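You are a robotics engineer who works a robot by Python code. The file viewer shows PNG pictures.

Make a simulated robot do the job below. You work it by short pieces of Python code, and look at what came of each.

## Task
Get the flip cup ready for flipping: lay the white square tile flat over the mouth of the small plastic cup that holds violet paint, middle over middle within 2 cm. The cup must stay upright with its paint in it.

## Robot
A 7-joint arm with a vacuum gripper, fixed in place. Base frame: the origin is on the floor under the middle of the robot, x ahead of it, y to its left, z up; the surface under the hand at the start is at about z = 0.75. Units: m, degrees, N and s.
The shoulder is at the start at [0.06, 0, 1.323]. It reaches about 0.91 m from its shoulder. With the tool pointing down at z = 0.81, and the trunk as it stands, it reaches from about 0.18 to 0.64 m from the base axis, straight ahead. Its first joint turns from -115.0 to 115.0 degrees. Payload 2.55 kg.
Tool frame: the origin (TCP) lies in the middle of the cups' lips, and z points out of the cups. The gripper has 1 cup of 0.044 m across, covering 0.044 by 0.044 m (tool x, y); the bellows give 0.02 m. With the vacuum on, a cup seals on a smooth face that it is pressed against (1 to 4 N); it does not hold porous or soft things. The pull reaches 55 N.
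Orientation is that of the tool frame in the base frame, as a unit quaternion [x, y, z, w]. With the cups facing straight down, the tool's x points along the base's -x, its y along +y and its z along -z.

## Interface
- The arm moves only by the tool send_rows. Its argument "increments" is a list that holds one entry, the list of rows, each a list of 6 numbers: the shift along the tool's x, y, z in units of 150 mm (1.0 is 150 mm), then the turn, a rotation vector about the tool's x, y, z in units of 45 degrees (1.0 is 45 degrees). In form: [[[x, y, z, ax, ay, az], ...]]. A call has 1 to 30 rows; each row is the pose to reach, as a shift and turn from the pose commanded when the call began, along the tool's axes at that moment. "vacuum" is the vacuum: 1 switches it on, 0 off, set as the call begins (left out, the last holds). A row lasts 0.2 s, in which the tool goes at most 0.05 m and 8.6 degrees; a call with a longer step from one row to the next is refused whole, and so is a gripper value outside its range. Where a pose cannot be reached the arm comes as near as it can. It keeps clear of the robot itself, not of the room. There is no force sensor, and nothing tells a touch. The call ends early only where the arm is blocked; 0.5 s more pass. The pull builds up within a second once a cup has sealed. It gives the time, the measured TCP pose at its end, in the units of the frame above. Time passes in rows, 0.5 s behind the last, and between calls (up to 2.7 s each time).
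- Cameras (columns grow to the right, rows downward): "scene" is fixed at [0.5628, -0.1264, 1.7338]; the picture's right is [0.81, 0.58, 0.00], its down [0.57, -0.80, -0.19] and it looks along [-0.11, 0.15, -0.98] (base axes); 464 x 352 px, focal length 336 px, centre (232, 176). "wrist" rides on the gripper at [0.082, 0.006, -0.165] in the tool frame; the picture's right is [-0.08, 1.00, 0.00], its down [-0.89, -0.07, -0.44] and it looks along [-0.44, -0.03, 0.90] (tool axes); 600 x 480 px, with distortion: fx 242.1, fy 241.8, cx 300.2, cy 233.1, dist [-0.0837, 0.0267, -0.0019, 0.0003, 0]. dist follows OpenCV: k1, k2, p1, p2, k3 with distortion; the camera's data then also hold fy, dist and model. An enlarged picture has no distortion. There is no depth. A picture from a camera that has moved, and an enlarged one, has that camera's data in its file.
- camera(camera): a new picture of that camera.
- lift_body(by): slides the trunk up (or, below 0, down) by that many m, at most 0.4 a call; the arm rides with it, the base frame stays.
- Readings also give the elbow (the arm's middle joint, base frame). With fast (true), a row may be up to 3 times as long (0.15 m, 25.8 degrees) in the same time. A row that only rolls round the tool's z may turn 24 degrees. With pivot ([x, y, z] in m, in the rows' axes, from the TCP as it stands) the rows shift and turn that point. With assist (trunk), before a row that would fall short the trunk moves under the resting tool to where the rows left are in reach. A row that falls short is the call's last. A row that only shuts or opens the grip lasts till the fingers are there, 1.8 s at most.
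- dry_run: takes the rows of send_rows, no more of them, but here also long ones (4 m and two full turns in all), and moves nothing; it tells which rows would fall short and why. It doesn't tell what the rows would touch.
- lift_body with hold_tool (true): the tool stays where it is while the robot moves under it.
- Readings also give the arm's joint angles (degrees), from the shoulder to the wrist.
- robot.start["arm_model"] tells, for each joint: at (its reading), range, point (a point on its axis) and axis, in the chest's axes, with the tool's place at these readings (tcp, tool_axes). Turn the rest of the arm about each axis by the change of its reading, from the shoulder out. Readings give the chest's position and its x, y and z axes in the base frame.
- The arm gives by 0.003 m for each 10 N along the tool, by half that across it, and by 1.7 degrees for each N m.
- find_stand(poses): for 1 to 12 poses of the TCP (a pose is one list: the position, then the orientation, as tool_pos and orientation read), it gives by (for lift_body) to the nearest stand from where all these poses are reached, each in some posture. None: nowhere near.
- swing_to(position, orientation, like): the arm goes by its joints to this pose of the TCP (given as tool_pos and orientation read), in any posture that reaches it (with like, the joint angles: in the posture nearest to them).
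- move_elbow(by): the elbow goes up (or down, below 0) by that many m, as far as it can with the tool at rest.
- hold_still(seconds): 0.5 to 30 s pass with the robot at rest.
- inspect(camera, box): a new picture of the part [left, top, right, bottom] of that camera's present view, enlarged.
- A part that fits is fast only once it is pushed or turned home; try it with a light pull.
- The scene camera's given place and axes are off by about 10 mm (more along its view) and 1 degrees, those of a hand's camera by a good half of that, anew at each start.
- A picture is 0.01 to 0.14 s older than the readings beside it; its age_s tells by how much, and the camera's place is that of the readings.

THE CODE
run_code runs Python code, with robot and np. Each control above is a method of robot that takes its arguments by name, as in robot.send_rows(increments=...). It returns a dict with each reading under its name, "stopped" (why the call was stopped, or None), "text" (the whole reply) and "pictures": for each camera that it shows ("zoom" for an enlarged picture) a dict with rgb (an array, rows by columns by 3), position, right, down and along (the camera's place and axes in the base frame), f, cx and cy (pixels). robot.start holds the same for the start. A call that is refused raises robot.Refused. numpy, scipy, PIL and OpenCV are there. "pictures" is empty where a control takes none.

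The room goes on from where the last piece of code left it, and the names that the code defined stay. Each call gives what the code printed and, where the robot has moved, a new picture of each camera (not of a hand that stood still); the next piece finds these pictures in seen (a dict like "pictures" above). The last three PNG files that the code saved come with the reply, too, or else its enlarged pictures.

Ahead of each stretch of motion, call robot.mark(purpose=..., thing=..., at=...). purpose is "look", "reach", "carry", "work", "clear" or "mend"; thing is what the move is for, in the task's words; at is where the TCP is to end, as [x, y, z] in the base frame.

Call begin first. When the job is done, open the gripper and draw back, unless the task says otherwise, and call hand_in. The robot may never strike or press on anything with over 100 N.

Request:
begin()

```text
The code runs in /workdir/runs/start0.
t: 0.0
tool_pos: [0.3944, 0.2355, 1.0084]
orientation: [0.0, 1.0, -0.001, -0.001]
joint angles: [-35.0, 13.4, 48.7, 81.7, 0.1, 36.2, 34.9]
elbow: [0.2172, 0.1099, 1.5167]
trunk travel left (down, up): [-0.875, 0.115]
chest position: [-0.0, 0.003, 1.3229]
chest axes: [[1.0, -0.0002, -0.0006], [0.0002, 1.0, -0.002], [0.0006, 0.002, 1.0]]
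at 0 s; pictures: scene, wrist
```

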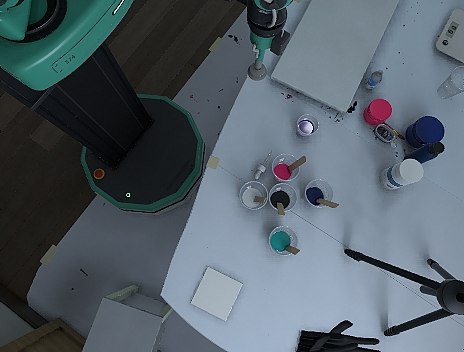

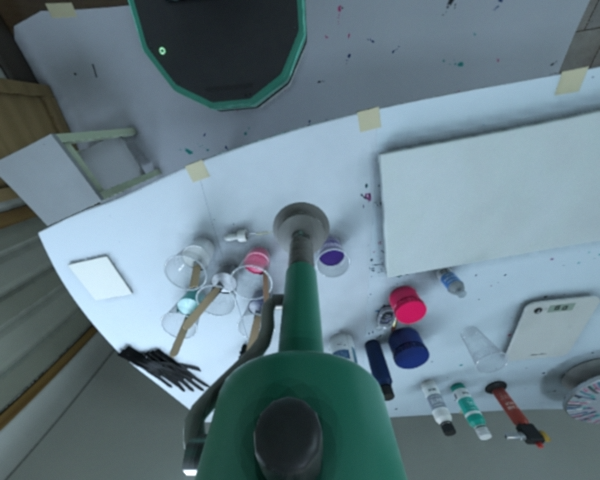

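```python
from PIL import Image
import cv2
print(robot.start.keys())
for k,v in robot.start.items():
    if k!='pictures': print(k, v)
for c,p in robot.start['pictures'].items():
    print(c, {k:v for k,v in p.items() if k!='rgb'})
r=robot.inspect(camera='scene', box=[175,250,265,335])
zt=r['pictures']['zoom']; print({k:v for k,v in zt.items() if k!='rgb'}, zt['rgb'].shape)
r=robot.inspect(camera='scene', box=[270,90,345,165])
zc=r['pictures']['zoom']; print({k:v for k,v in zc.items() if k!='rgb'}, zc['rgb'].shape)
r=robot.inspect(camera='scene', box=[215,90,365,270])
```

```text
dict_keys(['stopped', 'text', 't', 'tool_pos', 'orientation', 'joint angles', 'elbow', 'trunk travel left (down, up)', 'chest position', 'chest axes', 'pictures', 'arm_model'])
stopped None
text t: 0.0
tool_pos: [0.3944, 0.2355, 1.0084]
orientation: [0.0, 1.0, -0.001, -0.001]
joint angles: [-35.0, 13.4, 48.7, 81.7, 0.1, 36.2, 34.9]
elbow: [0.2172, 0.1099, 1.5167]
trunk travel left (down, up): [-0.875, 0.115]
chest position: [-0.0, 0.003, 1.3229]
chest axes: [[1.0, -0.0002, -0.0006], [0.0002, 1.0, -0.002], [0.0006, 0.002, 1.0]]
t 0.0
tool_pos [0.3944, 0.2355, 1.0084]
orientation [0.0, 1.0, -0.001, -0.001]
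joint angles [-35.0, 13.4, 48.7, 81.7, 0.1, 36.2, 34.9]
elbow [0.2172, 0.1099, 1.5167]
trunk travel left (down, up) [-0.875, 0.115]
chest position [-0.0, 0.003, 1.3229]
chest axes [[1.0, -0.0002, -0.0006], [0.0002, 1.0, -0.002], [0.0006, 0.002, 1.0]]
arm_model {'at': [-34.96, 13.4, 48.7, 81.71, 0.08, 36.16, 34.9], 'range': [[-112.0, 112.0], [-18.0, 155.0], [-26.0, 95.0], [2.0, 147.0], [-164.0, 164.0], [-115.0, 55.0], [-172.0, 172.0]], 'point': [[0.0593, -0.0024, -0.0997], [0.0592, -0.0026, 0.0003], [0.089, 0.0179, 0.1529], [0.2163, 0.1068, 0.195], [0.2889, 0.1577, 0.1346], [0.3931, 0.2308, -0.0388], [0.3931, 0.231, -0.1088]], 'axis': [[0.0006, 0.002, -1.0], [-0.573, 0.8196, 0.0013], [-0.573, 0.8196, 0.0013], [-0.573, 0.8196, 0.0013], [0.4844, 0.34, -0.8061], [-0.5721, 0.8202, 0.0021], [0.0006, 0.003, -1.0]], 'slides': [False, False, False, False, False, False, False], 'tcp': [0.3932, 0.2317, -0.3118], 'tool_axes': [[-1.0, 0.0002, -0.0006], [0.0002, 1.0, 0.003], [0.0006, 0.003, -1.0]]}
scene {'position': array([ 0.5628, -0.1264,  1.7338]), 'right': array([0.8119, 0.5838, 0.    ]), 'down': array([ 0.5737, -0.7979, -0.1851]), 'along': array([-0.108 ,  0.1502, -0.9827]), 'f': 336.1, 'cx': 232.0, 'cy': 176.0, 'age_s': 0.042}
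wrist {'position': array([0.3122, 0.2422, 1.1751]), 'right': array([ 0.0786,  0.9969, -0.002 ]), 'down': array([ 0.8925, -0.0694,  0.4456]), 'along': array([ 0.4441, -0.0369, -0.8952]), 'f': 242.1, 'cx': 300.2, 'cy': 233.1, 'fy': 241.8, 'dist': array([-0.0837,  0.0267, -0.0019,  0.0003,  0.    ]), 'model': 'radial', 'age_s': 0.049}
{'position': array([ 0.5628, -0.1264,  1.7338]), 'right': array([0.8119, 0.5838, 0.    ]), 'down': array([ 0.5737, -0.7979, -0.1851]), 'along': array([-0.108 ,  0.1502, -0.9827]), 'f': 1391.7, 'cx': 281.7, 'cy': -306.4, 'age_s': 0.042} (352, 464, 3)
{'position': array([ 0.5628, -0.1264,  1.7338]), 'right': array([0.8119, 0.5838, 0.    ]), 'down': array([ 0.5737, -0.7979, -0.1851]), 'along': array([-0.108 ,  0.1502, -0.9827]), 'f': 1577.3, 'cx': -122.3, 'cy': 403.6, 'age_s': 0.042} (352, 464, 3)
at 0 s; pictures: 002_zoom.png, 003_zoom.png, 004_zoom.png
```

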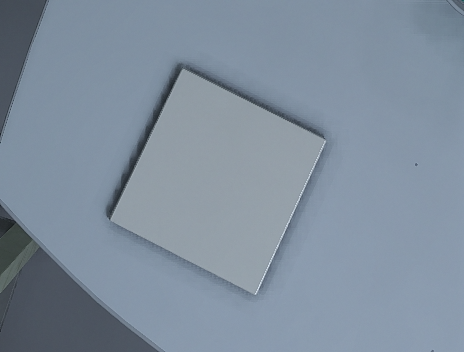

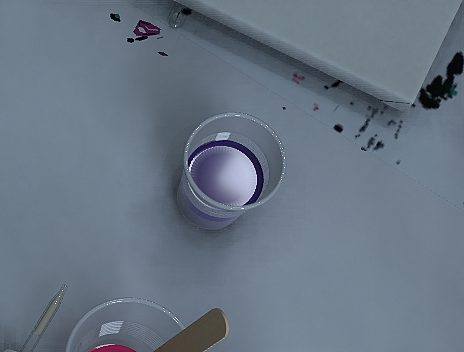

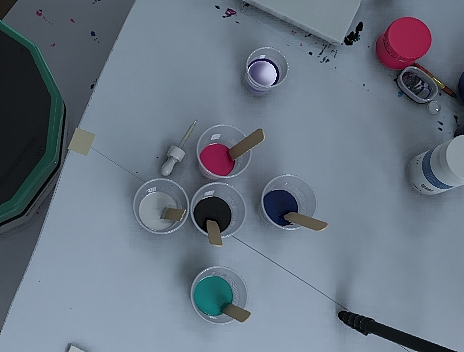

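```python
def info(p): return {k:v for k,v in p.items() if k!='rgb'}
r=robot.inspect(camera='wrist', box=[290,220,375,290])
wc=r['pictures']['zoom']; print(info(wc), wc['rgb'].shape)
r=robot.inspect(camera='wrist', box=[55,235,155,315])
wt=r['pictures']['zoom']; print(info(wt), wt['rgb'].shape)
r=robot.inspect(camera='scene', box=[277,103,337,148])
zc2=r['pictures']['zoom']; print(info(zc2), zc2['rgb'].shape)
```

```text
{'position': array([0.3122, 0.2422, 1.1751]), 'right': array([ 0.0786,  0.9969, -0.002 ]), 'down': array([ 0.8925, -0.0694,  0.4456]), 'along': array([ 0.4441, -0.0369, -0.8952]), 'f': 1632.8, 'cx': 78.9, 'cy': 88.9, 'age_s': 0.049} (479, 600, 3)
{'position': array([0.3122, 0.2422, 1.1751]), 'right': array([ 0.0786,  0.9969, -0.002 ]), 'down': array([ 0.8925, -0.0694,  0.4456]), 'along': array([ 0.4441, -0.0369, -0.8952]), 'f': 1283.7, 'cx': 1392.3, 'cy': -0.9, 'age_s': 0.049} (479, 600, 3)
{'position': array([ 0.5628, -0.1264,  1.7338]), 'right': array([0.8119, 0.5838, 0.    ]), 'down': array([ 0.5737, -0.7979, -0.1851]), 'along': array([-0.108 ,  0.1502, -0.9827]), 'f': 2598.9, 'cx': -348.0, 'cy': 566.5, 'age_s': 0.042} (352, 464, 3)
at 0 s; pictures: 005_zoom.png, 006_zoom.png, 007_zoom.png
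```

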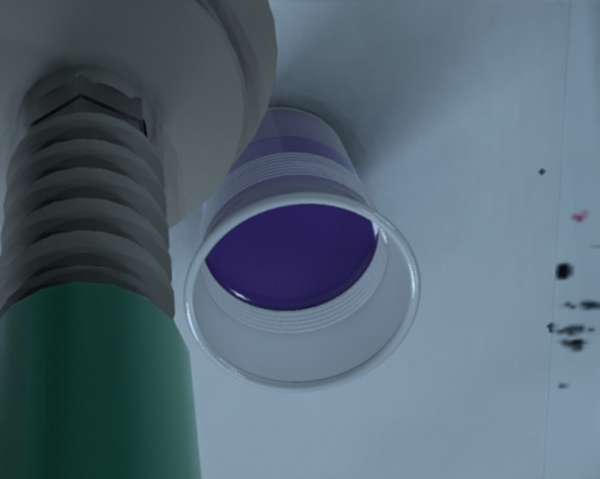

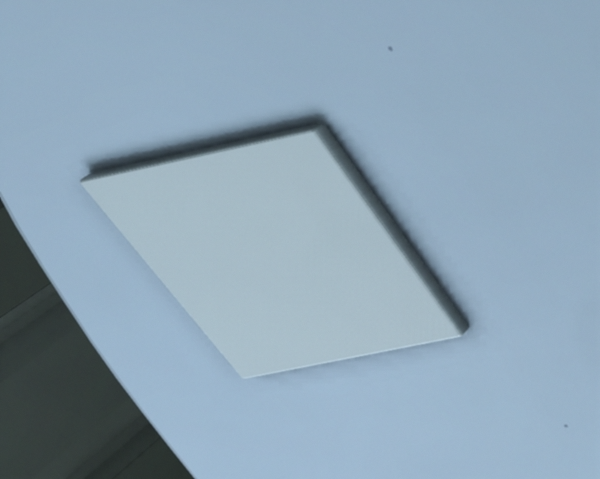

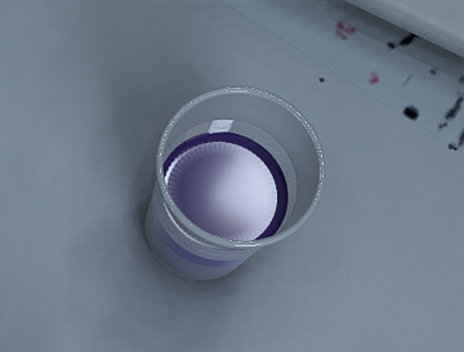

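```python
def ray(p,u,v):
    d=p['along']+p['right']*(u-p['cx'])/p['f']+p['down']*(v-p['cy'])/p.get('fy',p['f'])
    return np.array(p['position']), d/np.linalg.norm(d)
def onz(p,u,v,z):
    o,d=ray(p,u,v); return o+d*(z-o[2])/d[2]
def tri(rs):
    A=np.zeros((3,3));b=np.zeros(3)
    for o,d in rs:
        M=np.eye(3)-np.outer(d,d);A+=M;b+=M@o
    x=np.linalg.solve(A,b)
    return x,[np.linalg.norm(np.cross(x-o,d)) for o,d in rs]
def proj(p,X):
    d=np.array(X)-p['position']; z=d@p['along']
    return np.array([p['cx']+p['f']*(d@p['right'])/z,p['cy']+p.get('fy',p['f'])*(d@p['down'])/z])
np.set_printoptions(precision=4,suppress=True)
st=[(183,68),(326,140),(256,294),(110,219)]
wtp=[(321,126),(464,335),(244,378),(81,181)]
for a,b in zip(st,wtp):
    print(onz(zt,*a,0.757),onz(wt,*b,0.757),tri([ray(zt,*a),ray(wt,*b)]))
print('cup')
print(tri([ray(zc2,241,167),ray(wc,303,292)]))
for z in [0.8,0.81,0.82,0.83,0.84]:
    print(z,onz(zc2,241,167,z),onz(wc,303,292,z), np.linalg.norm(onz(zc2,157,167,z)-onz(zc2,325,167,z)),np.linalg.norm(onz(wc,185,292,z)-onz(wc,421,292,z)))
print(tri([ray(zc2,321,79),ray(wc,542,172)]))
print(tri([ray(zc2,374,78),ray(wc,580,216)]))
print(tri([ray(zc2,411,112),ray(wc,564,271)]))
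print(tri([ray(zt,416,164),ray(wt,566,426)]))
```

```text
[ 0.5522 -0.2265  0.757 ] [ 0.5419 -0.1888  0.757 ] (array([ 0.5564, -0.2273,  0.7227]), [np.float64(0.005352863575252001), np.float64(0.005352863575251979)])
[ 0.6583 -0.2081  0.757 ] [ 0.6462 -0.1753  0.757 ] (array([ 0.6653, -0.2074,  0.7278]), [np.float64(0.00518099753146967), np.float64(0.005180997531469627)])
[ 0.6773 -0.3147  0.757 ] [ 0.6619 -0.2787  0.757 ] (array([ 0.6839, -0.3183,  0.7269]), [np.float64(0.0038104882400124586), np.float64(0.0038104882400124937)])
[ 0.5706 -0.3334  0.757 ] [ 0.5592 -0.2943  0.757 ] (array([ 0.5746, -0.3381,  0.7249]), [np.float64(0.004292502546633933), np.float64(0.004292502546633979)])
cup
(array([0.5542, 0.2748, 0.8083]), [np.float64(0.008207079128042773), np.float64(0.008207079128042766)])
0.8 [0.5509 0.2701 0.8   ] [0.5649 0.283  0.8   ] 0.06325776222128877 0.06451784634706306
0.81 [0.551  0.2658 0.81  ] [0.5582 0.2819 0.81  ] 0.06258033919471678 0.0627978291157364
0.82 [0.5511 0.2616 0.82  ] [0.5514 0.2808 0.82  ] 0.061902916168144854 0.06107781188440975
0.83 [0.5513 0.2573 0.83  ] [0.5447 0.2797 0.83  ] 0.06122549314157293 0.059357794653083044
0.84 [0.5514 0.2531 0.84  ] [0.5379 0.2786 0.84  ] 0.06054807011500102 0.05763777742175639
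(array([0.5585, 0.3521, 0.7466]), [np.float64(0.009194791561186508), np.float64(0.00919479156118658)])
(array([0.5752, 0.3646, 0.7465]), [np.float64(0.008799675514578163), np.float64(0.008799675514578045)])
(array([0.595 , 0.3612, 0.7461]), [np.float64(0.008606415677224269), np.float64(0.008606415677224208)])
(array([ 0.725 , -0.1842,  0.7249]), [np.float64(0.004805668601669342), np.float64(0.004805668601669416)])
at 0 s; pictures: none, as the robot has not moved
```

```python
r=robot.inspect(camera='scene', box=[225,35,295,95])
zg=r['pictures']['zoom']; print(info(zg)); print(proj(zg,robot.start['tool_pos']))
r=robot.inspect(camera='wrist', box=[255,190,345,270])
wg=r['pictures']['zoom']; print(info(wg)); print(proj(wg,robot.start['tool_pos']))
q=[0,1,0,0]
print(robot.find_stand(poses=[[0.61,-0.26,0.745]+q,[0.61,-0.26,0.95]+q,[0.555,0.275,0.82]+q,[0.555,0.275,0.95]+q]))
```

```text
{'position': array([ 0.5628, -0.1264,  1.7338]), 'right': array([0.8119, 0.5838, 0.    ]), 'down': array([ 0.5737, -0.7979, -0.1851]), 'along': array([-0.108 ,  0.1502, -0.9827]), 'f': 1971.6, 'cx': 67.7, 'cy': 827.2, 'age_s': 0.042}
[254.8532 196.8576]
{'position': array([0.3122, 0.2422, 1.1751]), 'right': array([ 0.0786,  0.9969, -0.002 ]), 'down': array([ 0.8925, -0.0694,  0.4456]), 'along': array([ 0.4441, -0.0369, -0.8952]), 'f': 1439.4, 'cx': 301.3, 'cy': 257.5, 'age_s': 0.049}
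[302.1907 253.9937]
{'stopped': None, 'text': 'by: None', 'by': None, 'pictures': {}}
at 0 s; pictures: scene, wrist, 008_zoom.png, 009_zoom.png
```

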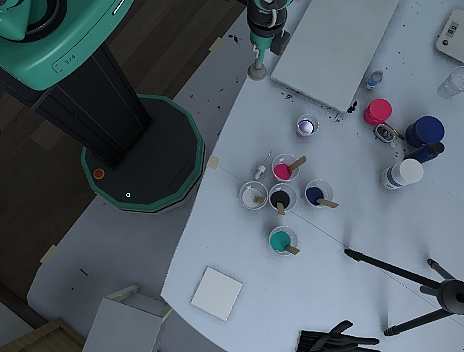

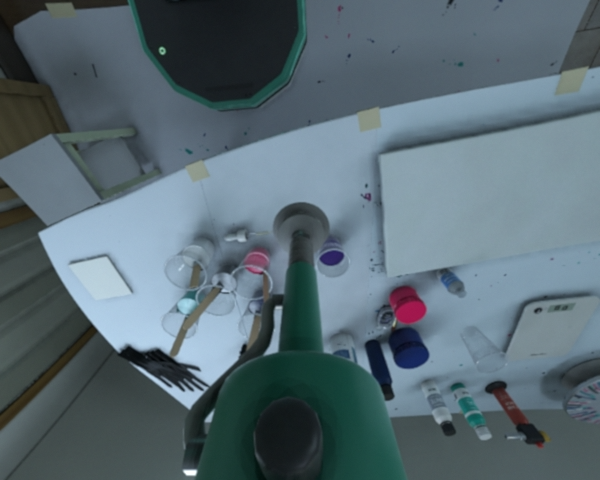

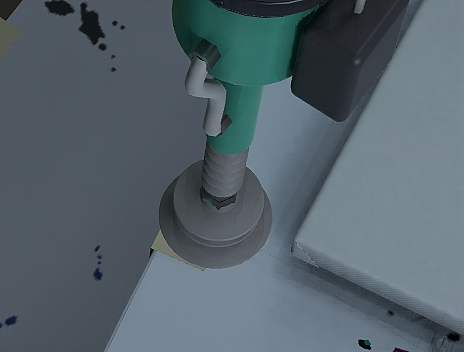

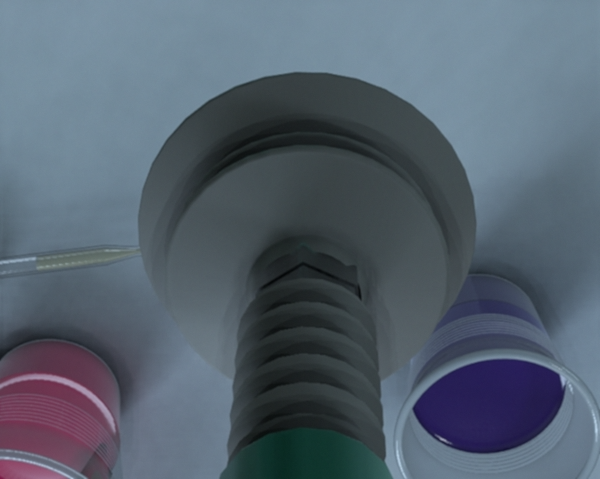

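```python
for P in [[0.61,-0.26,0.745],[0.61,-0.26,0.76],[0.61,-0.26,0.80],[0.61,-0.26,0.85],[0.61,-0.26,0.95],[0.62,-0.245,0.75],[0.555,0.275,0.82],[0.555,0.275,0.95],[0.65,0,0.75],[0.65,0,0.85],[0.65,0,0.95],[0.67,0,0.75],[0.69,0,0.75]]:
    print(P,robot.find_stand(poses=[P+q])['text'])
```

```text
[0.61, -0.26, 0.745] by: None
[0.61, -0.26, 0.76] by: None
[0.61, -0.26, 0.8] by: None
[0.61, -0.26, 0.85] by: None
[0.61, -0.26, 0.95] by: None
[0.62, -0.245, 0.75] by: None
[0.555, 0.275, 0.82] by: -0.2
[0.555, 0.275, 0.95] by: 0.0
[0.65, 0, 0.75] by: -0.2
[0.65, 0, 0.85] by: -0.1
[0.65, 0, 0.95] by: 0.0
[0.67, 0, 0.75] by: None
[0.69, 0, 0.75] by: None
at 0 s; pictures: scene, wrist
```

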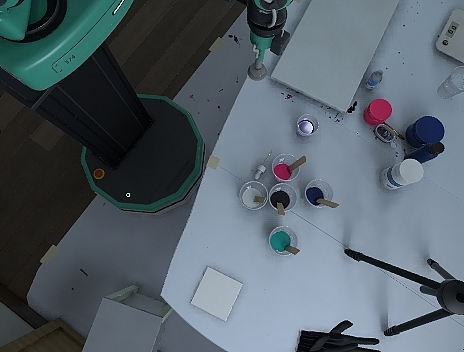

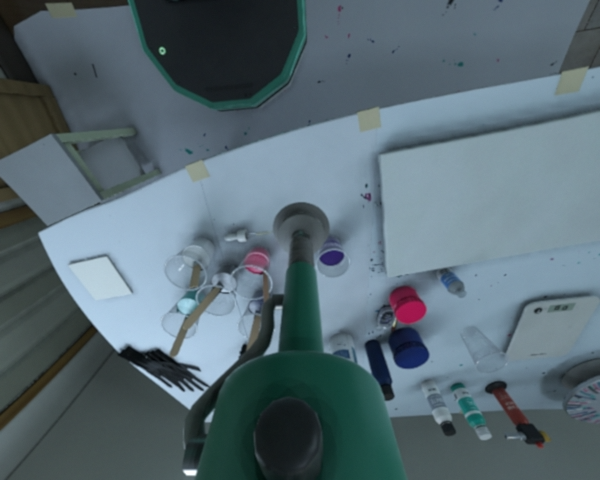

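```python
r=robot.inspect(camera='wrist', box=[150,150,300,270]); wA=r['pictures']['zoom']; print(info(wA))
r=robot.inspect(camera='wrist', box=[140,230,300,370]); wB=r['pictures']['zoom']; print(info(wB))
r=robot.inspect(camera='scene', box=[200,135,350,262]); sB=r['pictures']['zoom']; print(info(sB))
```

```text
{'position': array([0.3122, 0.2422, 1.1751]), 'right': array([ 0.0786,  0.9969, -0.002 ]), 'down': array([ 0.8925, -0.0694,  0.4456]), 'along': array([ 0.4441, -0.0369, -0.8952]), 'f': 930.4, 'cx': 599.9, 'cy': 330.9, 'age_s': 0.049}
{'position': array([0.3122, 0.2422, 1.1751]), 'right': array([ 0.0786,  0.9969, -0.002 ]), 'down': array([ 0.8925, -0.0694,  0.4456]), 'along': array([ 0.4441, -0.0369, -0.8952]), 'f': 780.2, 'cx': 573.3, 'cy': 10.0, 'age_s': 0.049}
{'position': array([ 0.5628, -0.1264,  1.7338]), 'right': array([0.8119, 0.5838, 0.    ]), 'down': array([ 0.5737, -0.7979, -0.1851]), 'along': array([-0.108 ,  0.1502, -0.9827]), 'f': 931.4, 'cx': 112.8, 'cy': 113.6, 'age_s': 0.042}
at 0 s; pictures: 026_zoom.png, 027_zoom.png, 028_zoom.png
```

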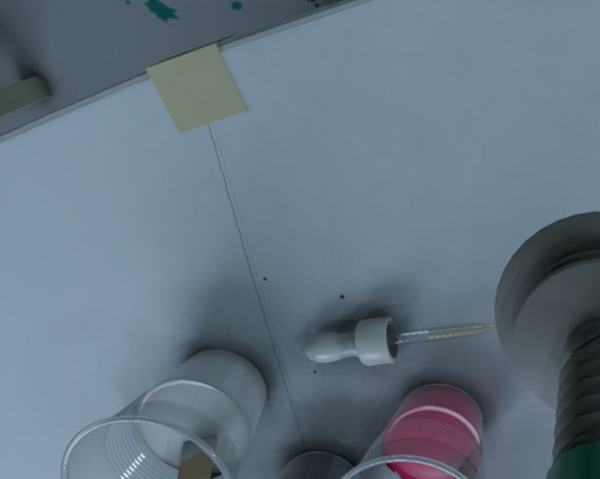

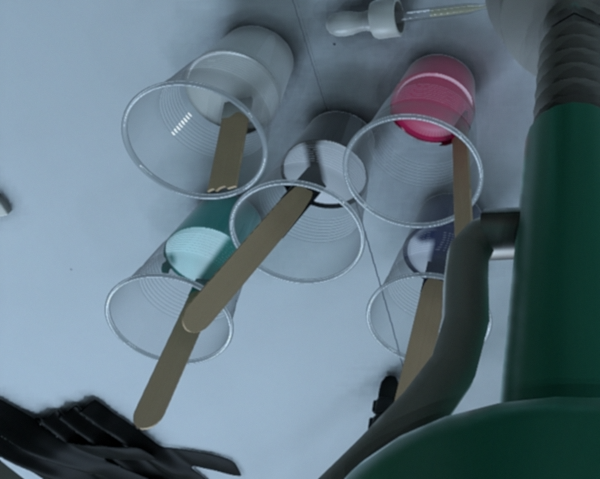

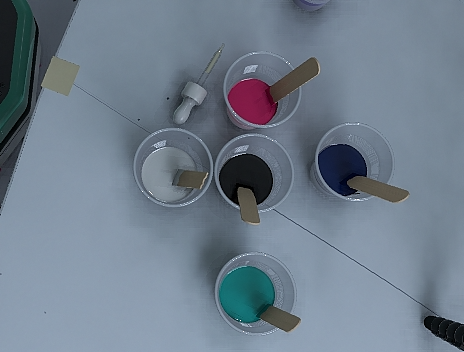

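```python
r=robot.inspect(camera='wrist', box=[320,95,450,215]); wC=r['pictures']['zoom']; print(info(wC))
r=robot.inspect(camera='scene', box=[245,50,385,150]); sC=r['pictures']['zoom']; print(info(sC))
r=robot.inspect(camera='wrist', box=[340,180,490,330]); wD=r['pictures']['zoom']; print(info(wD))
```

```text
{'position': array([0.3122, 0.2422, 1.1751]), 'right': array([ 0.0786,  0.9969, -0.002 ]), 'down': array([ 0.8925, -0.0694,  0.4456]), 'along': array([ 0.4441, -0.0369, -0.8952]), 'f': 916.0, 'cx': -34.6, 'cy': 547.1, 'age_s': 0.049}
{'position': array([ 0.5628, -0.1264,  1.7338]), 'right': array([0.8119, 0.5838, 0.    ]), 'down': array([ 0.5737, -0.7979, -0.1851]), 'along': array([-0.108 ,  0.1502, -0.9827]), 'f': 1113.8, 'cx': -43.1, 'cy': 427.9, 'age_s': 0.042}
{'position': array([0.3122, 0.2422, 1.1751]), 'right': array([ 0.0786,  0.9969, -0.002 ]), 'down': array([ 0.8925, -0.0694,  0.4456]), 'along': array([ 0.4441, -0.0369, -0.8952]), 'f': 732.2, 'cx': -63.7, 'cy': 167.4, 'age_s': 0.049}
at 0 s; pictures: 029_zoom.png, 030_zoom.png, 031_zoom.png
```

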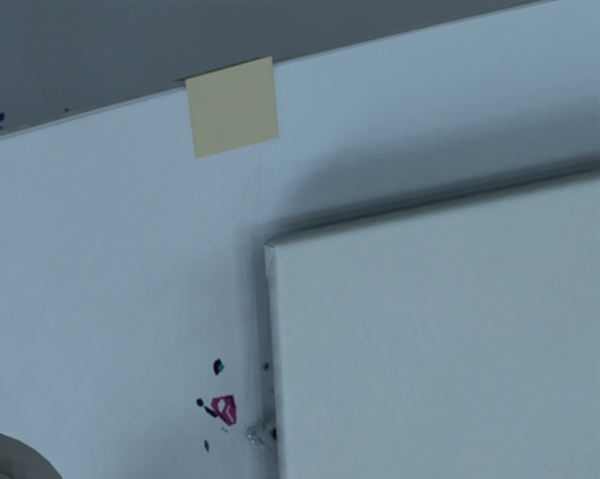

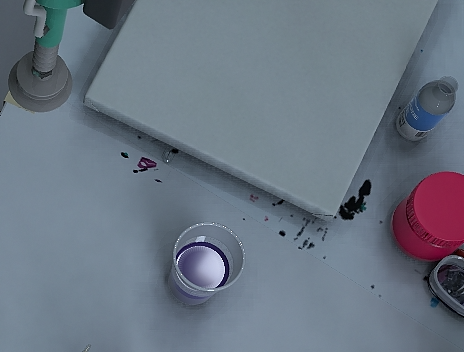

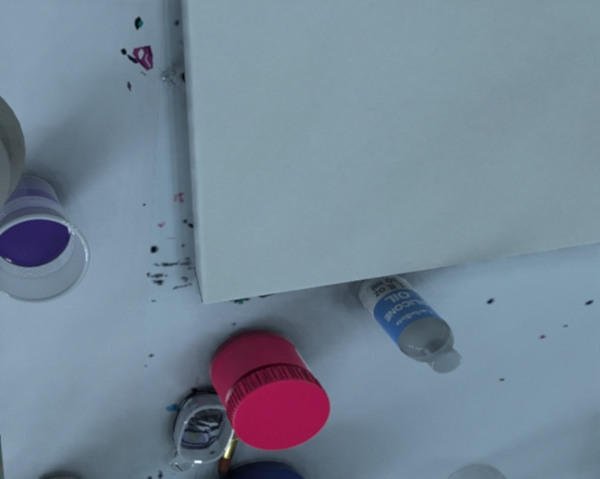

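```python
from scipy.spatial.transform import Rotation as Rot
from scipy.optimize import least_squares
S0=robot.start
def pose(r): return np.array(r['tool_pos']),Rot.from_quat(r['orientation']).as_matrix()
P0=pose(S0)
def camRT(p,kind,T,x):
    R=np.stack([p['right'],p['down'],p['along']],1); o=np.array(p['position'])
    U,_,Vt=np.linalg.svd(R); R=U@Vt
    if kind=='s':
        return R@Rot.from_rotvec(x[3:6]).as_matrix(), o+R@x[0:3]
    return R@Rot.from_rotvec(x[9:12]).as_matrix(), o+R@x[6:9]
def cproj(p,kind,X,x):
    R,o=camRT(p,kind,None,x); d=(np.atleast_2d(X)-o)@R
    return np.squeeze(np.stack([p['cx']+p['f']*d[:,0]/d[:,2],p['cy']+p['f']*d[:,1]/d[:,2]],1))
def cray(p,kind,u,v,x):
    R,o=camRT(p,kind,None,x); d=R@np.array([(u-p['cx'])/p['f'],(v-p['cy'])/p['f'],1]); return o,d/np.linalg.norm(d)
def conz(p,kind,u,v,z,x):
    o,d=cray(p,kind,u,v,x); return o+d*(z-o[2])/d[2]
# points: name -> (on table?, [(pic,kind,u,v)])
pts={}
for i,(a,b) in enumerate(zip(st,wtp)): pts['tile%d'%i]=('tile',[(zt,'s',*a),(wt,'w',*b)])
pts['d1']=('tab',[(zc2,'s',321,79),(wc,'w',542,172)])
pts['d2']=('tab',[(zc2,'s',374,78),(wc,'w',580,216)])
pts['d3']=('tab',[(zc2,'s',411,112),(wc,'w',564,271)])
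pts['d4']=('tab',[(zt,'s',416,164),(wt,'w',566,426)])
pts['d5']=('tab',[(sB,'s',138.5,120),(wA,'w',265,279)])
pts['d6']=('tab',[(sB,'s',168,98.5),(wA,'w',342,297)])
pts['tp1']=('tab',[(sB,'s',79.5,66),(wA,'w',249,110)])
pts['tp2']=('tab',[(sB,'s',67.5,95.5),(wA,'w',180,133)])
pts['tp3']=('tab',[(sB,'s',54,56),(wA,'w',216,43)])
pts['d7']=('tab',[(sC,'s',124.5,155),(wC,'w',218,367)])
pts['d8']=('tab',[(sC,'s',158.5,181),(wC,'w',206.5,445)])
pts['d9']=('tab',[(sC,'s',372.5,286.5),(wD,'w',151,355.5)])
pts['cv']=('free',[(sC,'s',332,214),(wD,'w',203,302)])
# lip circles: (pic,kind,pose,[edge px])
lips=[(zg,'s',P0,[(159,215),(272,212),(216,268),(175,253),(256,253)]),
      (wg,'w',P0,[(138,228),(477,228),(307,72)])]
rims=[]
extra=[]
def solve(verbose=True,ztab_prior=(0.75,0.01)):
    names=list(pts); x0=np.zeros(12)
    init=[]
    for n in names: init+=list(tri([cray(p,k,u,v,x0) for p,k,u,v in pts[n][1]])[0]) if len(pts[n][1])>1 else list(conz(*pts[n][1][0],0.75,x0))
    v0=np.r_[x0,0.75,0.757,0.022,0.555,0.275,0.82,0.031,init]
    def res(v):
        x=v[:12]; zt_,ztile,rl=v[12:15]; rc=v[15:18]; rr=v[18]; X=v[19:].reshape(-1,3); out=[]
        out+=list(x[0:3]/[0.008,0.008,0.014])+list(x[3:6]/np.radians(0.8))+list(x[6:9]/0.004)+list(x[9:12]/np.radians(0.5))
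        out+=[(zt_-ztab_prior[0])/ztab_prior[1],(ztile-zt_-0.007)/0.003,(rl-0.022)/0.0003]
        for n,Xi in zip(names,X):
            t,obs=pts[n]
            if t=='tab': out.append((Xi[2]-zt_)/0.0005)
            if t=='tile': out.append((Xi[2]-ztile)/0.0003)
            for p,k,u,v_ in obs: out+=list((cproj(p,k,Xi,x)-[u,v_])/max(1.0,p['f']/1000))
        for p,k,(tp,tR),es in lips:
            for u,v_ in es:
                o,d=cray(p,k,u,v_,x); n_=tR[:,2]; s=((tp-o)@n_)/(d@n_)
                out.append((np.linalg.norm(o+s*d-tp)-rl)/(0.0003 if k=='w' else 0.0008))
        for p,k,es in rims:
            for u,v_ in es:
                out.append((np.linalg.norm(conz(p,k,u,v_,rc[2],x)-rc)-rr)/0.0008)
        if not rims: out+=list(v[15:19]-v0[15:19])
        return np.array(out)
    s=least_squares(res,v0,x_scale=0.01)
    cov=np.linalg.pinv(s.jac.T@s.jac); sd=np.sqrt(np.diag(cov))
    v=s.x; X=dict(zip(names,v[19:].reshape(-1,3)))
    if verbose:
        print('cost',2*s.cost,len(s.fun)-len(v),'max',np.abs(s.fun).max())
        print('scene',v[:3],np.degrees(v[3:6]),'wrist',v[6:9],np.degrees(v[9:12]))
        print('ztab,ztile,rl',v[12:15],sd[12:15]); print('rim',v[15:19],sd[15:19])
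        T=np.array([X['tile%d'%i] for i in range(4)]); print(T,T.mean(0),sd[19:22],np.linalg.norm(T-np.roll(T,1,0),axis=1))
    return v,X,s
rims=[(zc2,'s',[(157,167),(325,167),(241,86.5),(241,248)]),(wc,'w',[(185,295),(421,287),(305,193),(298,391)])]
v,X,s=solve(); xc=v[:12]
for nm,a,b in [('black',(250,223),(190,332)),('teal',(296,327),(143,428))]:
    print(nm,tri([cray(sB,'s',*a,xc),cray(wB,'w',*b,xc)]))
print(tri([cray(sB,'s',174,167,xc),cray(wB,'w',195,140,xc)]))
```

```text
cost 17.01433804273661 45 max 1.524188194199014
scene [ 0.0012 -0.0055  0.015 ] [0.4874 0.9282 0.7014] wrist [-0.0006  0.0029 -0.0026] [ 0.0559 -0.0148 -0.3677]
ztab,ztile,rl [0.7459 0.7498 0.0222] [0.004  0.0042 0.0002]
rim [0.5587 0.2813 0.815  0.0312] [0.0023 0.0015 0.003  0.0004]
[[ 0.5524 -0.2025  0.7496]
 [ 0.6588 -0.187   0.7498]
 [ 0.6757 -0.2933  0.7499]
 [ 0.57   -0.3101  0.7499]] [ 0.6142 -0.2483  0.7498] [0.0041 0.0053 0.0042] [0.109  0.1075 0.1076 0.107 ]
black (array([0.6328, 0.0122, 0.8857]), [np.float64(0.0015099601519174097), np.float64(0.0015099601519174266)])
teal (array([ 0.7155, -0.0414,  0.8805]), [np.float64(0.00013922868117684765), np.float64(0.00013922868117671042)])
(array([0.5463, 0.0209, 0.8376]), [np.float64(0.0010112191183020407), np.float64(0.0010112191183022335)])
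at 0 s; pictures: none, as the robot has not moved
```

```python
am=S0['arm_model']
def fk(qd):
    R=np.eye(3);t=np.zeros(3)
    for a0,a,pt,ax in zip(am['at'],qd,am['point'],am['axis']):
        ax=np.array(ax)/np.linalg.norm(ax);Ri=Rot.from_rotvec(ax*np.radians(a-a0)).as_matrix();pt=np.array(pt)
        t=t+R@(pt-Ri@pt);R=R@Ri
    return R@np.array(am['tcp'])+t, R@np.array(am['tool_axes']).T
lo=np.array(am['range'])[:,0];hi=np.array(am['range'])[:,1]
from scipy.optimize import minimize
def maxreach(dz,lean=0):
    def f(x):
        qd=[0,x[0],x[1],x[2],0,180-lean-x.sum(),0]; return qd,fk(qd)[0]
    s=minimize(lambda x:-f(x)[1][0]*100,[60,10,55],bounds=list(zip(lo[1:4],hi[1:4])),constraints=[{'type':'eq','fun':lambda x:(f(x)[1][2]-dz)*100},{'type':'ineq','fun':lambda x:55-(180-lean-x.sum())}],method='SLSQP',options={'maxiter':300,'ftol':1e-9})
    return -s.fun/100-0.0593,np.round(f(s.x)[0],1)
for dz in [-0.2,-0.25,-0.3,-0.35,-0.4,-0.45,-0.5,-0.55]:
    print(dz,maxreach(dz),maxreach(dz,2)[0])
tc=np.array([0.6142,-0.2483]); u_=(tc-[0.06,0])/np.linalg.norm(tc-[0.06,0])
for off in [0,0.004,0.008,0.012,0.016,0.02]:
    xy=list(tc-off*u_)
    print(off,xy,robot.find_stand(poses=[xy+[0.745]+q])['text'],robot.find_stand(poses=[xy+[0.745]+q,xy+[0.80]+q])['text'])
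```

```text
-0.2 (np.float64(0.5042899647866836), array([  0. ,  45. , -12.8,  92.8,   0. ,  55. ,   0. ])) 0.5285470614395308
-0.25 (np.float64(0.545040322426704), array([  0. ,  56.7, -12.8,  81.1,   0. ,  55. ,   0. ])) 0.5660334909525435
-0.3 (np.float64(0.5718836099723832), array([  0. ,  66.9, -12.8,  70.9,   0. ,  55. ,   0. ])) 0.5906204188095588
-0.35 (np.float64(0.5884680776889645), array([  0. ,  76.4, -12.8,  61.4,   0. ,  55. ,   0. ])) 0.605381902589091
-0.4 (np.float64(0.596409277659861), array([  0. ,  85.6, -12.8,  52.2,   0. ,  55. ,   0. ])) 0.6116919364998984
-0.45 (np.float64(0.5963580791731317), array([  0. ,  94.6, -12.8,  43.2,   0. ,  55. ,   0. ])) 0.6100576460882771
-0.5 (np.float64(0.5883105046387046), array([  0. , 103.7, -12.8,  34.1,   0. ,  55. ,   0. ])) 0.6003517804828794
-0.55 (np.float64(0.5716060215235593), array([  0. , 113.2, -12.8,  24.6,   0. ,  55. ,   0. ])) 0.5817578259467376
0 [np.float64(0.6142), np.float64(-0.2483)] by: None by: None
0.004 [np.float64(0.610549632135471), np.float64(-0.24666451400078934)] by: None by: None
0.008 [np.float64(0.606899264270942), np.float64(-0.24502902800157866)] by: None by: None
0.012 [np.float64(0.603248896406413), np.float64(-0.243393542002368)] by: None by: None
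0.016 [np.float64(0.599598528541884), np.float64(-0.24175805600315736)] by: -0.2 by: None
0.02 [np.float64(0.595948160677355), np.float64(-0.2401225700039467)] by: -0.2 by: None
at 0 s; pictures: scene, wrist
```

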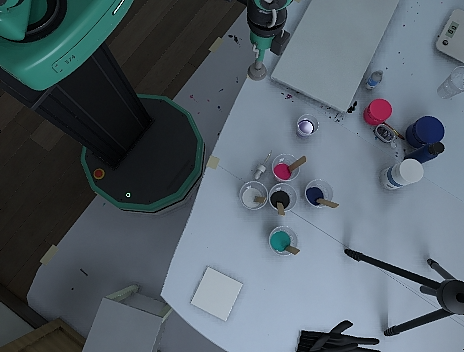

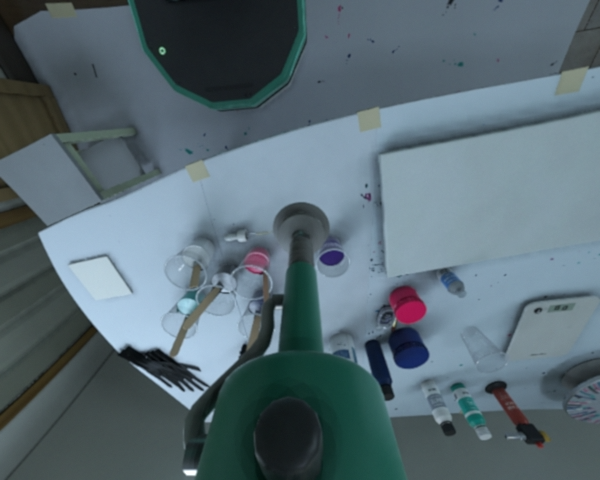

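```python
Rdown=Rot.from_quat([0,1,0,0])
def leanR(deg,u,yaw=0):
    # tool z leans toward horizontal direction u
    ax=np.cross([0,0,-1],[u[0],u[1],0]); return Rot.from_rotvec(ax*np.radians(deg))*Rot.from_rotvec([0,0,np.radians(yaw)])*Rdown
def rows_from(p0,R0,poses):
    out=[]
    for p,R in poses:
        out.append([float(a) for a in np.r_[R0.inv().apply(np.array(p)-p0)/0.15,(R0.inv()*R).as_rotvec()/np.radians(45)]])
    return out
def smooth(n):
    t=np.arange(1,n+1)/n; return 0.5*(t*t*(3-2*t))+0.5*t
def bez(ctrl,n,ease=True):
    from scipy.special import comb
    c=np.array(ctrl,float);k=len(c)-1;t=np.linspace(0,1,400)
    B=sum(comb(k,i)*((1-t)**(k-i)*t**i)[:,None]*c[i] for i in range(k+1))
    L=np.r_[0,np.cumsum(np.linalg.norm(np.diff(B,axis=0),axis=1))]
    s=smooth(n) if ease else np.arange(1,n+1)/n
    return np.stack([np.interp(s*L[-1],L,B[:,j]) for j in range(3)],1),s
def path(R0,R1,ctrl,n):
    P,s=bez(ctrl,n); rv=(R0.inv()*R1).as_rotvec()
    return [(p,R0*Rot.from_rotvec(rv*si)) for p,si in zip(P,s)]
p0=np.array(S0['tool_pos']);R0=Rot.from_quat(S0['orientation'])
for lean,off in [(2,0.008),(2.5,0.005),(3,0.003),(3,0.0),(0,0.016)]:
    g=tc-off*u_; R1=leanR(lean,u_)
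    ps=path(R0,R1,[p0,[g[0],g[1],0.96]],15)+[([g[0],g[1],z],R1) for z in (0.93,0.91,0.89)]
    print(lean,off,robot.dry_run(increments=[rows_from(p0,R0,ps)])['text'])
ps=path(R0,Rdown,[p0,[0.559,0.281,0.95]],6)+[([0.559,0.281,z],Rdown) for z in (0.92,0.89,0.86,0.83,0.81)]
print(robot.dry_run(increments=[rows_from(p0,R0,ps)])['text'])
```

```text
2 0.008 every row is in reach
2.5 0.005 every row is in reach
3 0.003 every row is in reach
3 0.0 every row is in reach
0 0.016 every row is in reach
every row is in reach
at 0 s; pictures: scene, wrist
```

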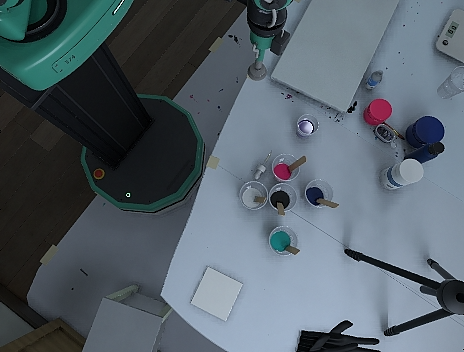

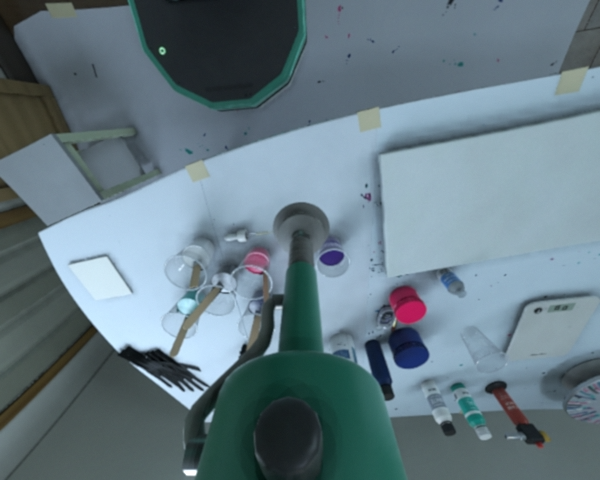

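```python
g=tc-0.005*u_; R1=leanR(2.0,u_)
ps=path(R0,R1,[p0,[g[0],g[1],0.95]],15)
rows=rows_from(p0,R0,ps)
d=robot.dry_run(increments=[rows_from(p0,R0,ps+[([g[0],g[1],z],R1) for z in (0.92,0.89)])]); print(d['text'])
if 'every row' in d['text']:
    robot.mark(purpose='reach',thing='white square tile',at=[float(g[0]),float(g[1]),0.75])
    r1=robot.send_rows(increments=[rows],vacuum=0); print(r1['text'])
    cmd=(np.array(ps[-1][0]),R1); print(cmd[0],R1.as_quat())
```

```text
every row is in reach
t: 3.5
tool_pos: [0.609, -0.2463, 0.9489]
orientation: [-0.002, 1.0, -0.004, 0.014]
joint angles: [24.4, 71.5, 15.5, 35.8, 0.3, 55.4, -24.7]
elbow: [0.3399, -0.125, 1.3675]
joints allow a turn about the tool's z of: [190.0, -140.0]
trunk travel left (down, up): [-0.875, 0.115]
chest position: [0.0022, -0.0006, 1.3433]
chest axes: [[1.0, 0.0, -0.0017], [0.0, 1.0, 0.0003], [0.0017, -0.0003, 1.0]]
[ 0.6096 -0.2463  0.95  ] [ 0.      0.9998 -0.0071  0.0159]
at 4 s; pictures: scene, wrist
```

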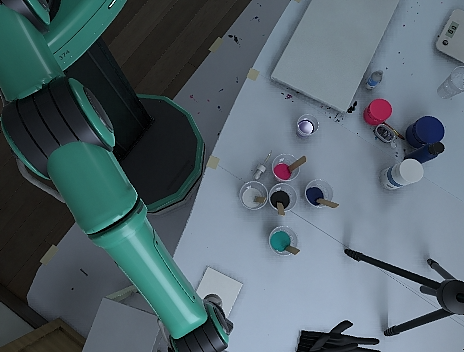

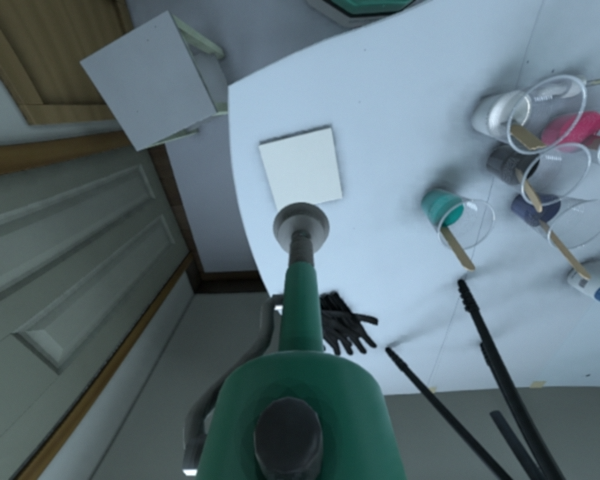

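```python
r=robot.inspect(camera='wrist', box=[235,115,370,223]); w1=r['pictures']['zoom']; print(info(w1))
r=robot.inspect(camera='wrist', box=[330,60,510,290]); w1b=r['pictures']['zoom']; print(info(w1b))
r=robot.inspect(camera='scene', box=[180,260,260,340]); s1=r['pictures']['zoom']; print(info(s1))
for i in range(4): print(cproj(w1,'w',X['tile%d'%i],xc))
print(cproj(w1b,'w',X['d4'],xc), cproj(w1b,'w',[0.7155,-0.0414,0.8805],xc))
print(cproj(s1,'s',r1['tool_pos'],xc))
```

```text
{'position': array([ 0.5227, -0.2387,  1.1128]), 'right': array([ 0.0759,  0.9971, -0.0052]), 'down': array([ 0.8796, -0.0645,  0.4712]), 'along': array([ 0.4695, -0.0403, -0.882 ]), 'f': 1045.6, 'cx': 289.7, 'cy': 522.1, 'age_s': 0.05}
{'position': array([ 0.5227, -0.2387,  1.1128]), 'right': array([ 0.0759,  0.9971, -0.0052]), 'down': array([ 0.8796, -0.0645,  0.4712]), 'along': array([ 0.4695, -0.0403, -0.882 ]), 'f': 473.9, 'cx': 51.9, 'cy': 360.0, 'age_s': 0.05}
{'position': array([ 0.5628, -0.1264,  1.7338]), 'right': array([0.8119, 0.5838, 0.    ]), 'down': array([ 0.5737, -0.7979, -0.1851]), 'along': array([-0.108 ,  0.1502, -0.9827]), 'f': 1478.7, 'cx': 284.8, 'cy': -369.6, 'age_s': 0.043}
[420.1483  55.6915]
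[465.8575 367.6473]
[184.2253 427.9642]
[ 96.6989 138.2399]
[155.0101 350.1303] [399.9035 435.4154]
[199.4059 196.5113]
at 4 s; pictures: 055_zoom.png, 056_zoom.png, 057_zoom.png
```

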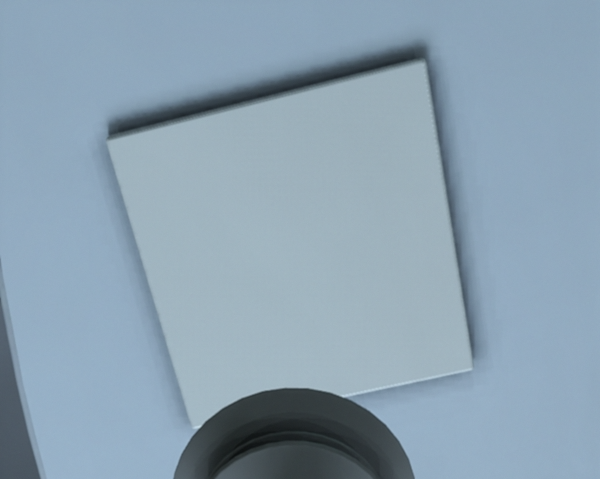

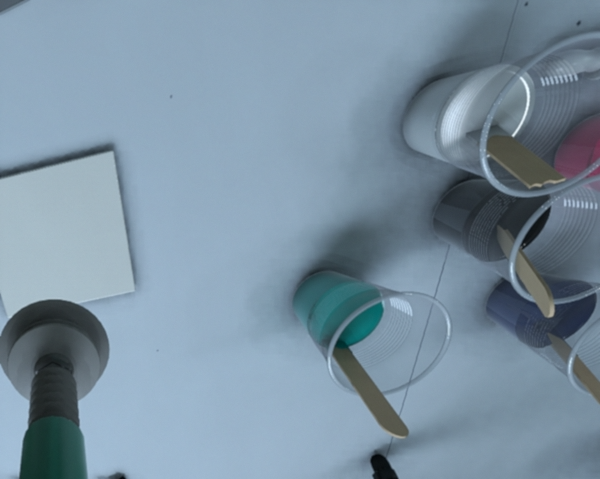

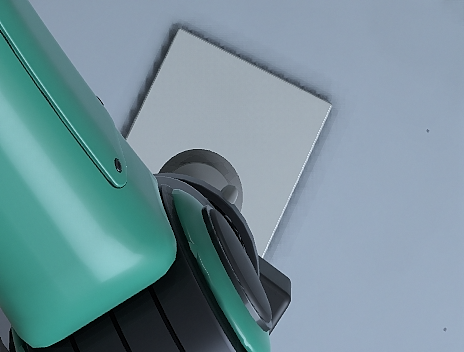

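```python
P1=pose(r1)
for i,uv in enumerate([(426,59),(473,368.5),(194,428.5),(107,140)]): pts['tile%d'%i][1].append((w1,'w',*uv))
pts['d4'][1].append((w1b,'w',157.5,350.5))
pts['d10']=('tab',[(wt,'w',390,48.5),(w1b,'w',171,96.5)])
pts['d5'][1].append((w1b,'w',526,4)); pts['d6'][1].append((w1b,'w',578.5,22.5))
lips.append((s1,'s',P1,[(159,172),(198,149),(242.5,192),(230,162),(175,156)]))
for n in ['d5','d6']: print(cproj(w1b,'w',X[n],xc))
v,X,s=solve(); xc=v[:12]
print(np.round(s.fun,1))
```

```text
[522.6379   2.5302]
[575.2868  21.779 ]
cost 26.343653590380864 66 max 1.4303850891855059
scene [0.0022 0.0018 0.0164] [0.9986 0.8791 0.5639] wrist [-0.0011  0.003  -0.0044] [ 0.0636  0.1112 -0.5115]
ztab,ztile,rl [0.7487 0.7528 0.0223] [0.0011 0.0013 0.0002]
rim [0.5576 0.2819 0.8169 0.0311] [0.0009 0.0006 0.0014 0.0003]
[[ 0.5524 -0.2006  0.7524]
 [ 0.6579 -0.1843  0.7528]
 [ 0.6749 -0.2894  0.7529]
 [ 0.57   -0.3067  0.7529]] [ 0.6138 -0.2452  0.7528] [0.0008 0.0005 0.0013] [0.1075 0.1067 0.1064 0.1063]
[ 0.3  0.2  1.2  1.2  1.1  0.7 -0.3  0.8 -1.1  0.1  0.2 -1.  -0.1 -1.
  1.1 -1.1  0.2 -1.1 -1.4  1.3  0.6 -0.2 -0.   0.4 -0.2 -0.3 -0.3  0.
  0.1  0.5  0.2 -0.1  0.9 -0.4 -0.7 -0.   0.5  0.2  0.3  0.8 -0.4 -0.5
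 -0.1  0.1  0.2  0.2  0.  -0.1 -0.  -0.3  0.   0.1  0.1 -0.  -0.2  0.1
  0.1  0.1 -0.2  0.2 -0.1 -0.3  0.1  0.2  0.1  0.1  0.3 -0.4 -0.1 -0.
 -0.2 -0.   0.2 -0.  -0.2 -0.  -0.3 -0.1  0.4 -0.   0.8  0.  -0.2 -0.2
  0.2  0.3  0.6  0.1 -0.3 -0.  -0.9 -0.2  0.2  0.3  0.   0.3  0.1 -0.1
 -0.1 -0.1 -0.4 -0.2  0.   0.2  0.  -0.1  0.1  0.1  0.  -0.1  0.1  0.1
  0.  -0.   0.1  0.2 -0.1 -0.3 -0.1 -0.  -0.1  0.5 -0.2  0.4  0.   0.
 -0.1  0.4  0.3  1.  -0.  -0.4 -0.2  0.2  0.1  0.1 -0.   0.1  0.1]
at 4 s; pictures: none, as the robot has not moved
```

```python
robot.mark(purpose='reach',thing='white square tile',at=[0.610,-0.244,0.75])
r2=robot.lift_body(by=-0.15); print(r2['text'])
r=robot.inspect(camera='wrist', box=[205,120,405,300]); w2=r['pictures']['zoom']; print(info(w2))
for i in range(4): print(cproj(w2,'w',X['tile%d'%i],xc))
```

```text
t: 6.3
tool_pos: [0.6094, -0.2459, 0.8]
orientation: [-0.002, 1.0, -0.006, 0.016]
joint angles: [24.3, 71.6, 17.2, 34.0, 0.2, 55.2, -24.6]
elbow: [0.3382, -0.127, 1.2178]
trunk travel left (down, up): [-0.744, 0.246]
chest position: [0.0018, 0.0011, 1.1998]
chest axes: [[1.0, 0.0, -0.0015], [0.0, 1.0, -0.0001], [0.0015, 0.0001, 1.0]]
{'position': array([ 0.5224, -0.2386,  0.9643]), 'right': array([ 0.0763,  0.997 , -0.008 ]), 'down': array([ 0.8783, -0.0633,  0.4738]), 'along': array([ 0.472 , -0.0432, -0.8805]), 'f': 626.6, 'cx': 287.0, 'cy': 301.1, 'age_s': 0.025}
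[420.073   58.5051]
[452.4871 333.7473]
[199.3233 381.3674]
[108.9064 134.5427]
at 6 s; pictures: scene, wrist, 059_zoom.png
```

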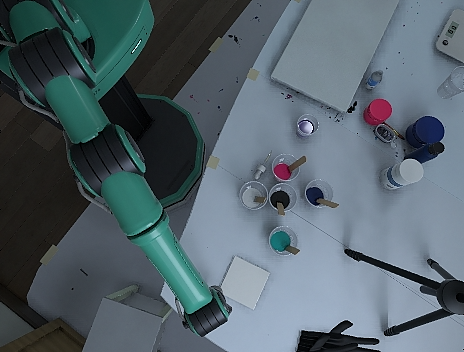

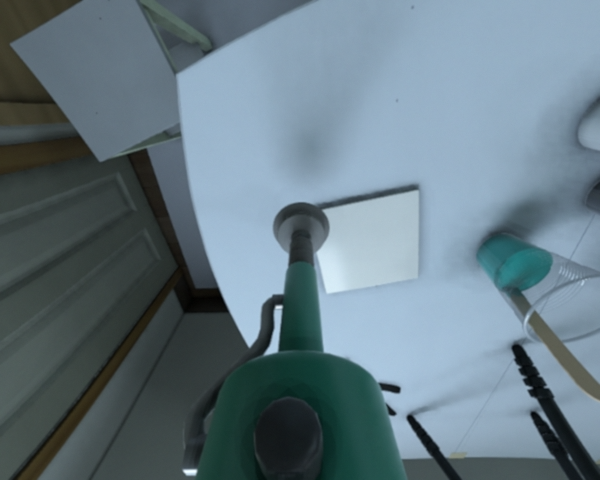

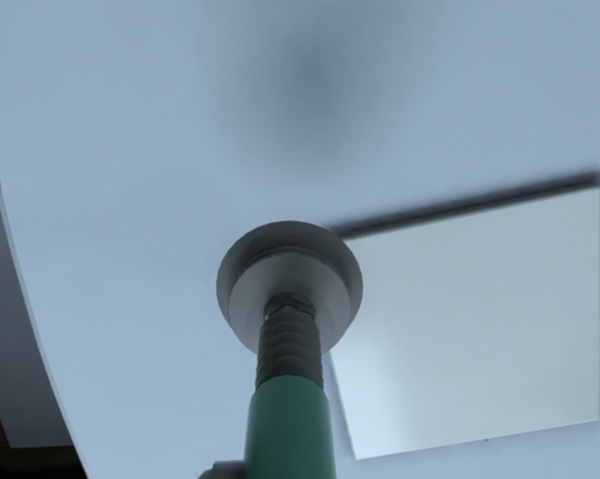

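```python
r=robot.inspect(camera='wrist', box=[290,165,450,305]); w3=r['pictures']['zoom']; print(info(w3), r.get('t'))
r=robot.inspect(camera='scene', box=[205,243,290,323]); s3=r['pictures']['zoom']; print(info(s3))
a=S0['pictures']['scene']['rgb'].astype(float); b=seen['scene']['rgb'].astype(float)
dd=np.clip(np.abs(a-b).max(2)*3,0,255).astype(np.uint8)
Image.fromarray(dd).resize((928,704)).save('diff.png')
Image.fromarray(w3['rgb']).save('w3.png'); Image.fromarray(s3['rgb']).save('s3.png')
```

```text
{'position': array([ 0.5224, -0.2386,  0.9643]), 'right': array([ 0.0763,  0.997 , -0.008 ]), 'down': array([ 0.8783, -0.0633,  0.4738]), 'along': array([ 0.472 , -0.0432, -0.8805]), 'f': 797.9, 'cx': 60.7, 'cy': 231.4, 'age_s': 0.025} None
{'position': array([ 0.5628, -0.1264,  1.7338]), 'right': array([0.8119, 0.5838, 0.    ]), 'down': array([ 0.5737, -0.7979, -0.1851]), 'along': array([-0.108 ,  0.1502, -0.9827]), 'f': 1478.7, 'cx': 163.8, 'cy': -294.8, 'age_s': 0.051}
at 6 s; pictures: diff.png, w3.png, s3.png
```

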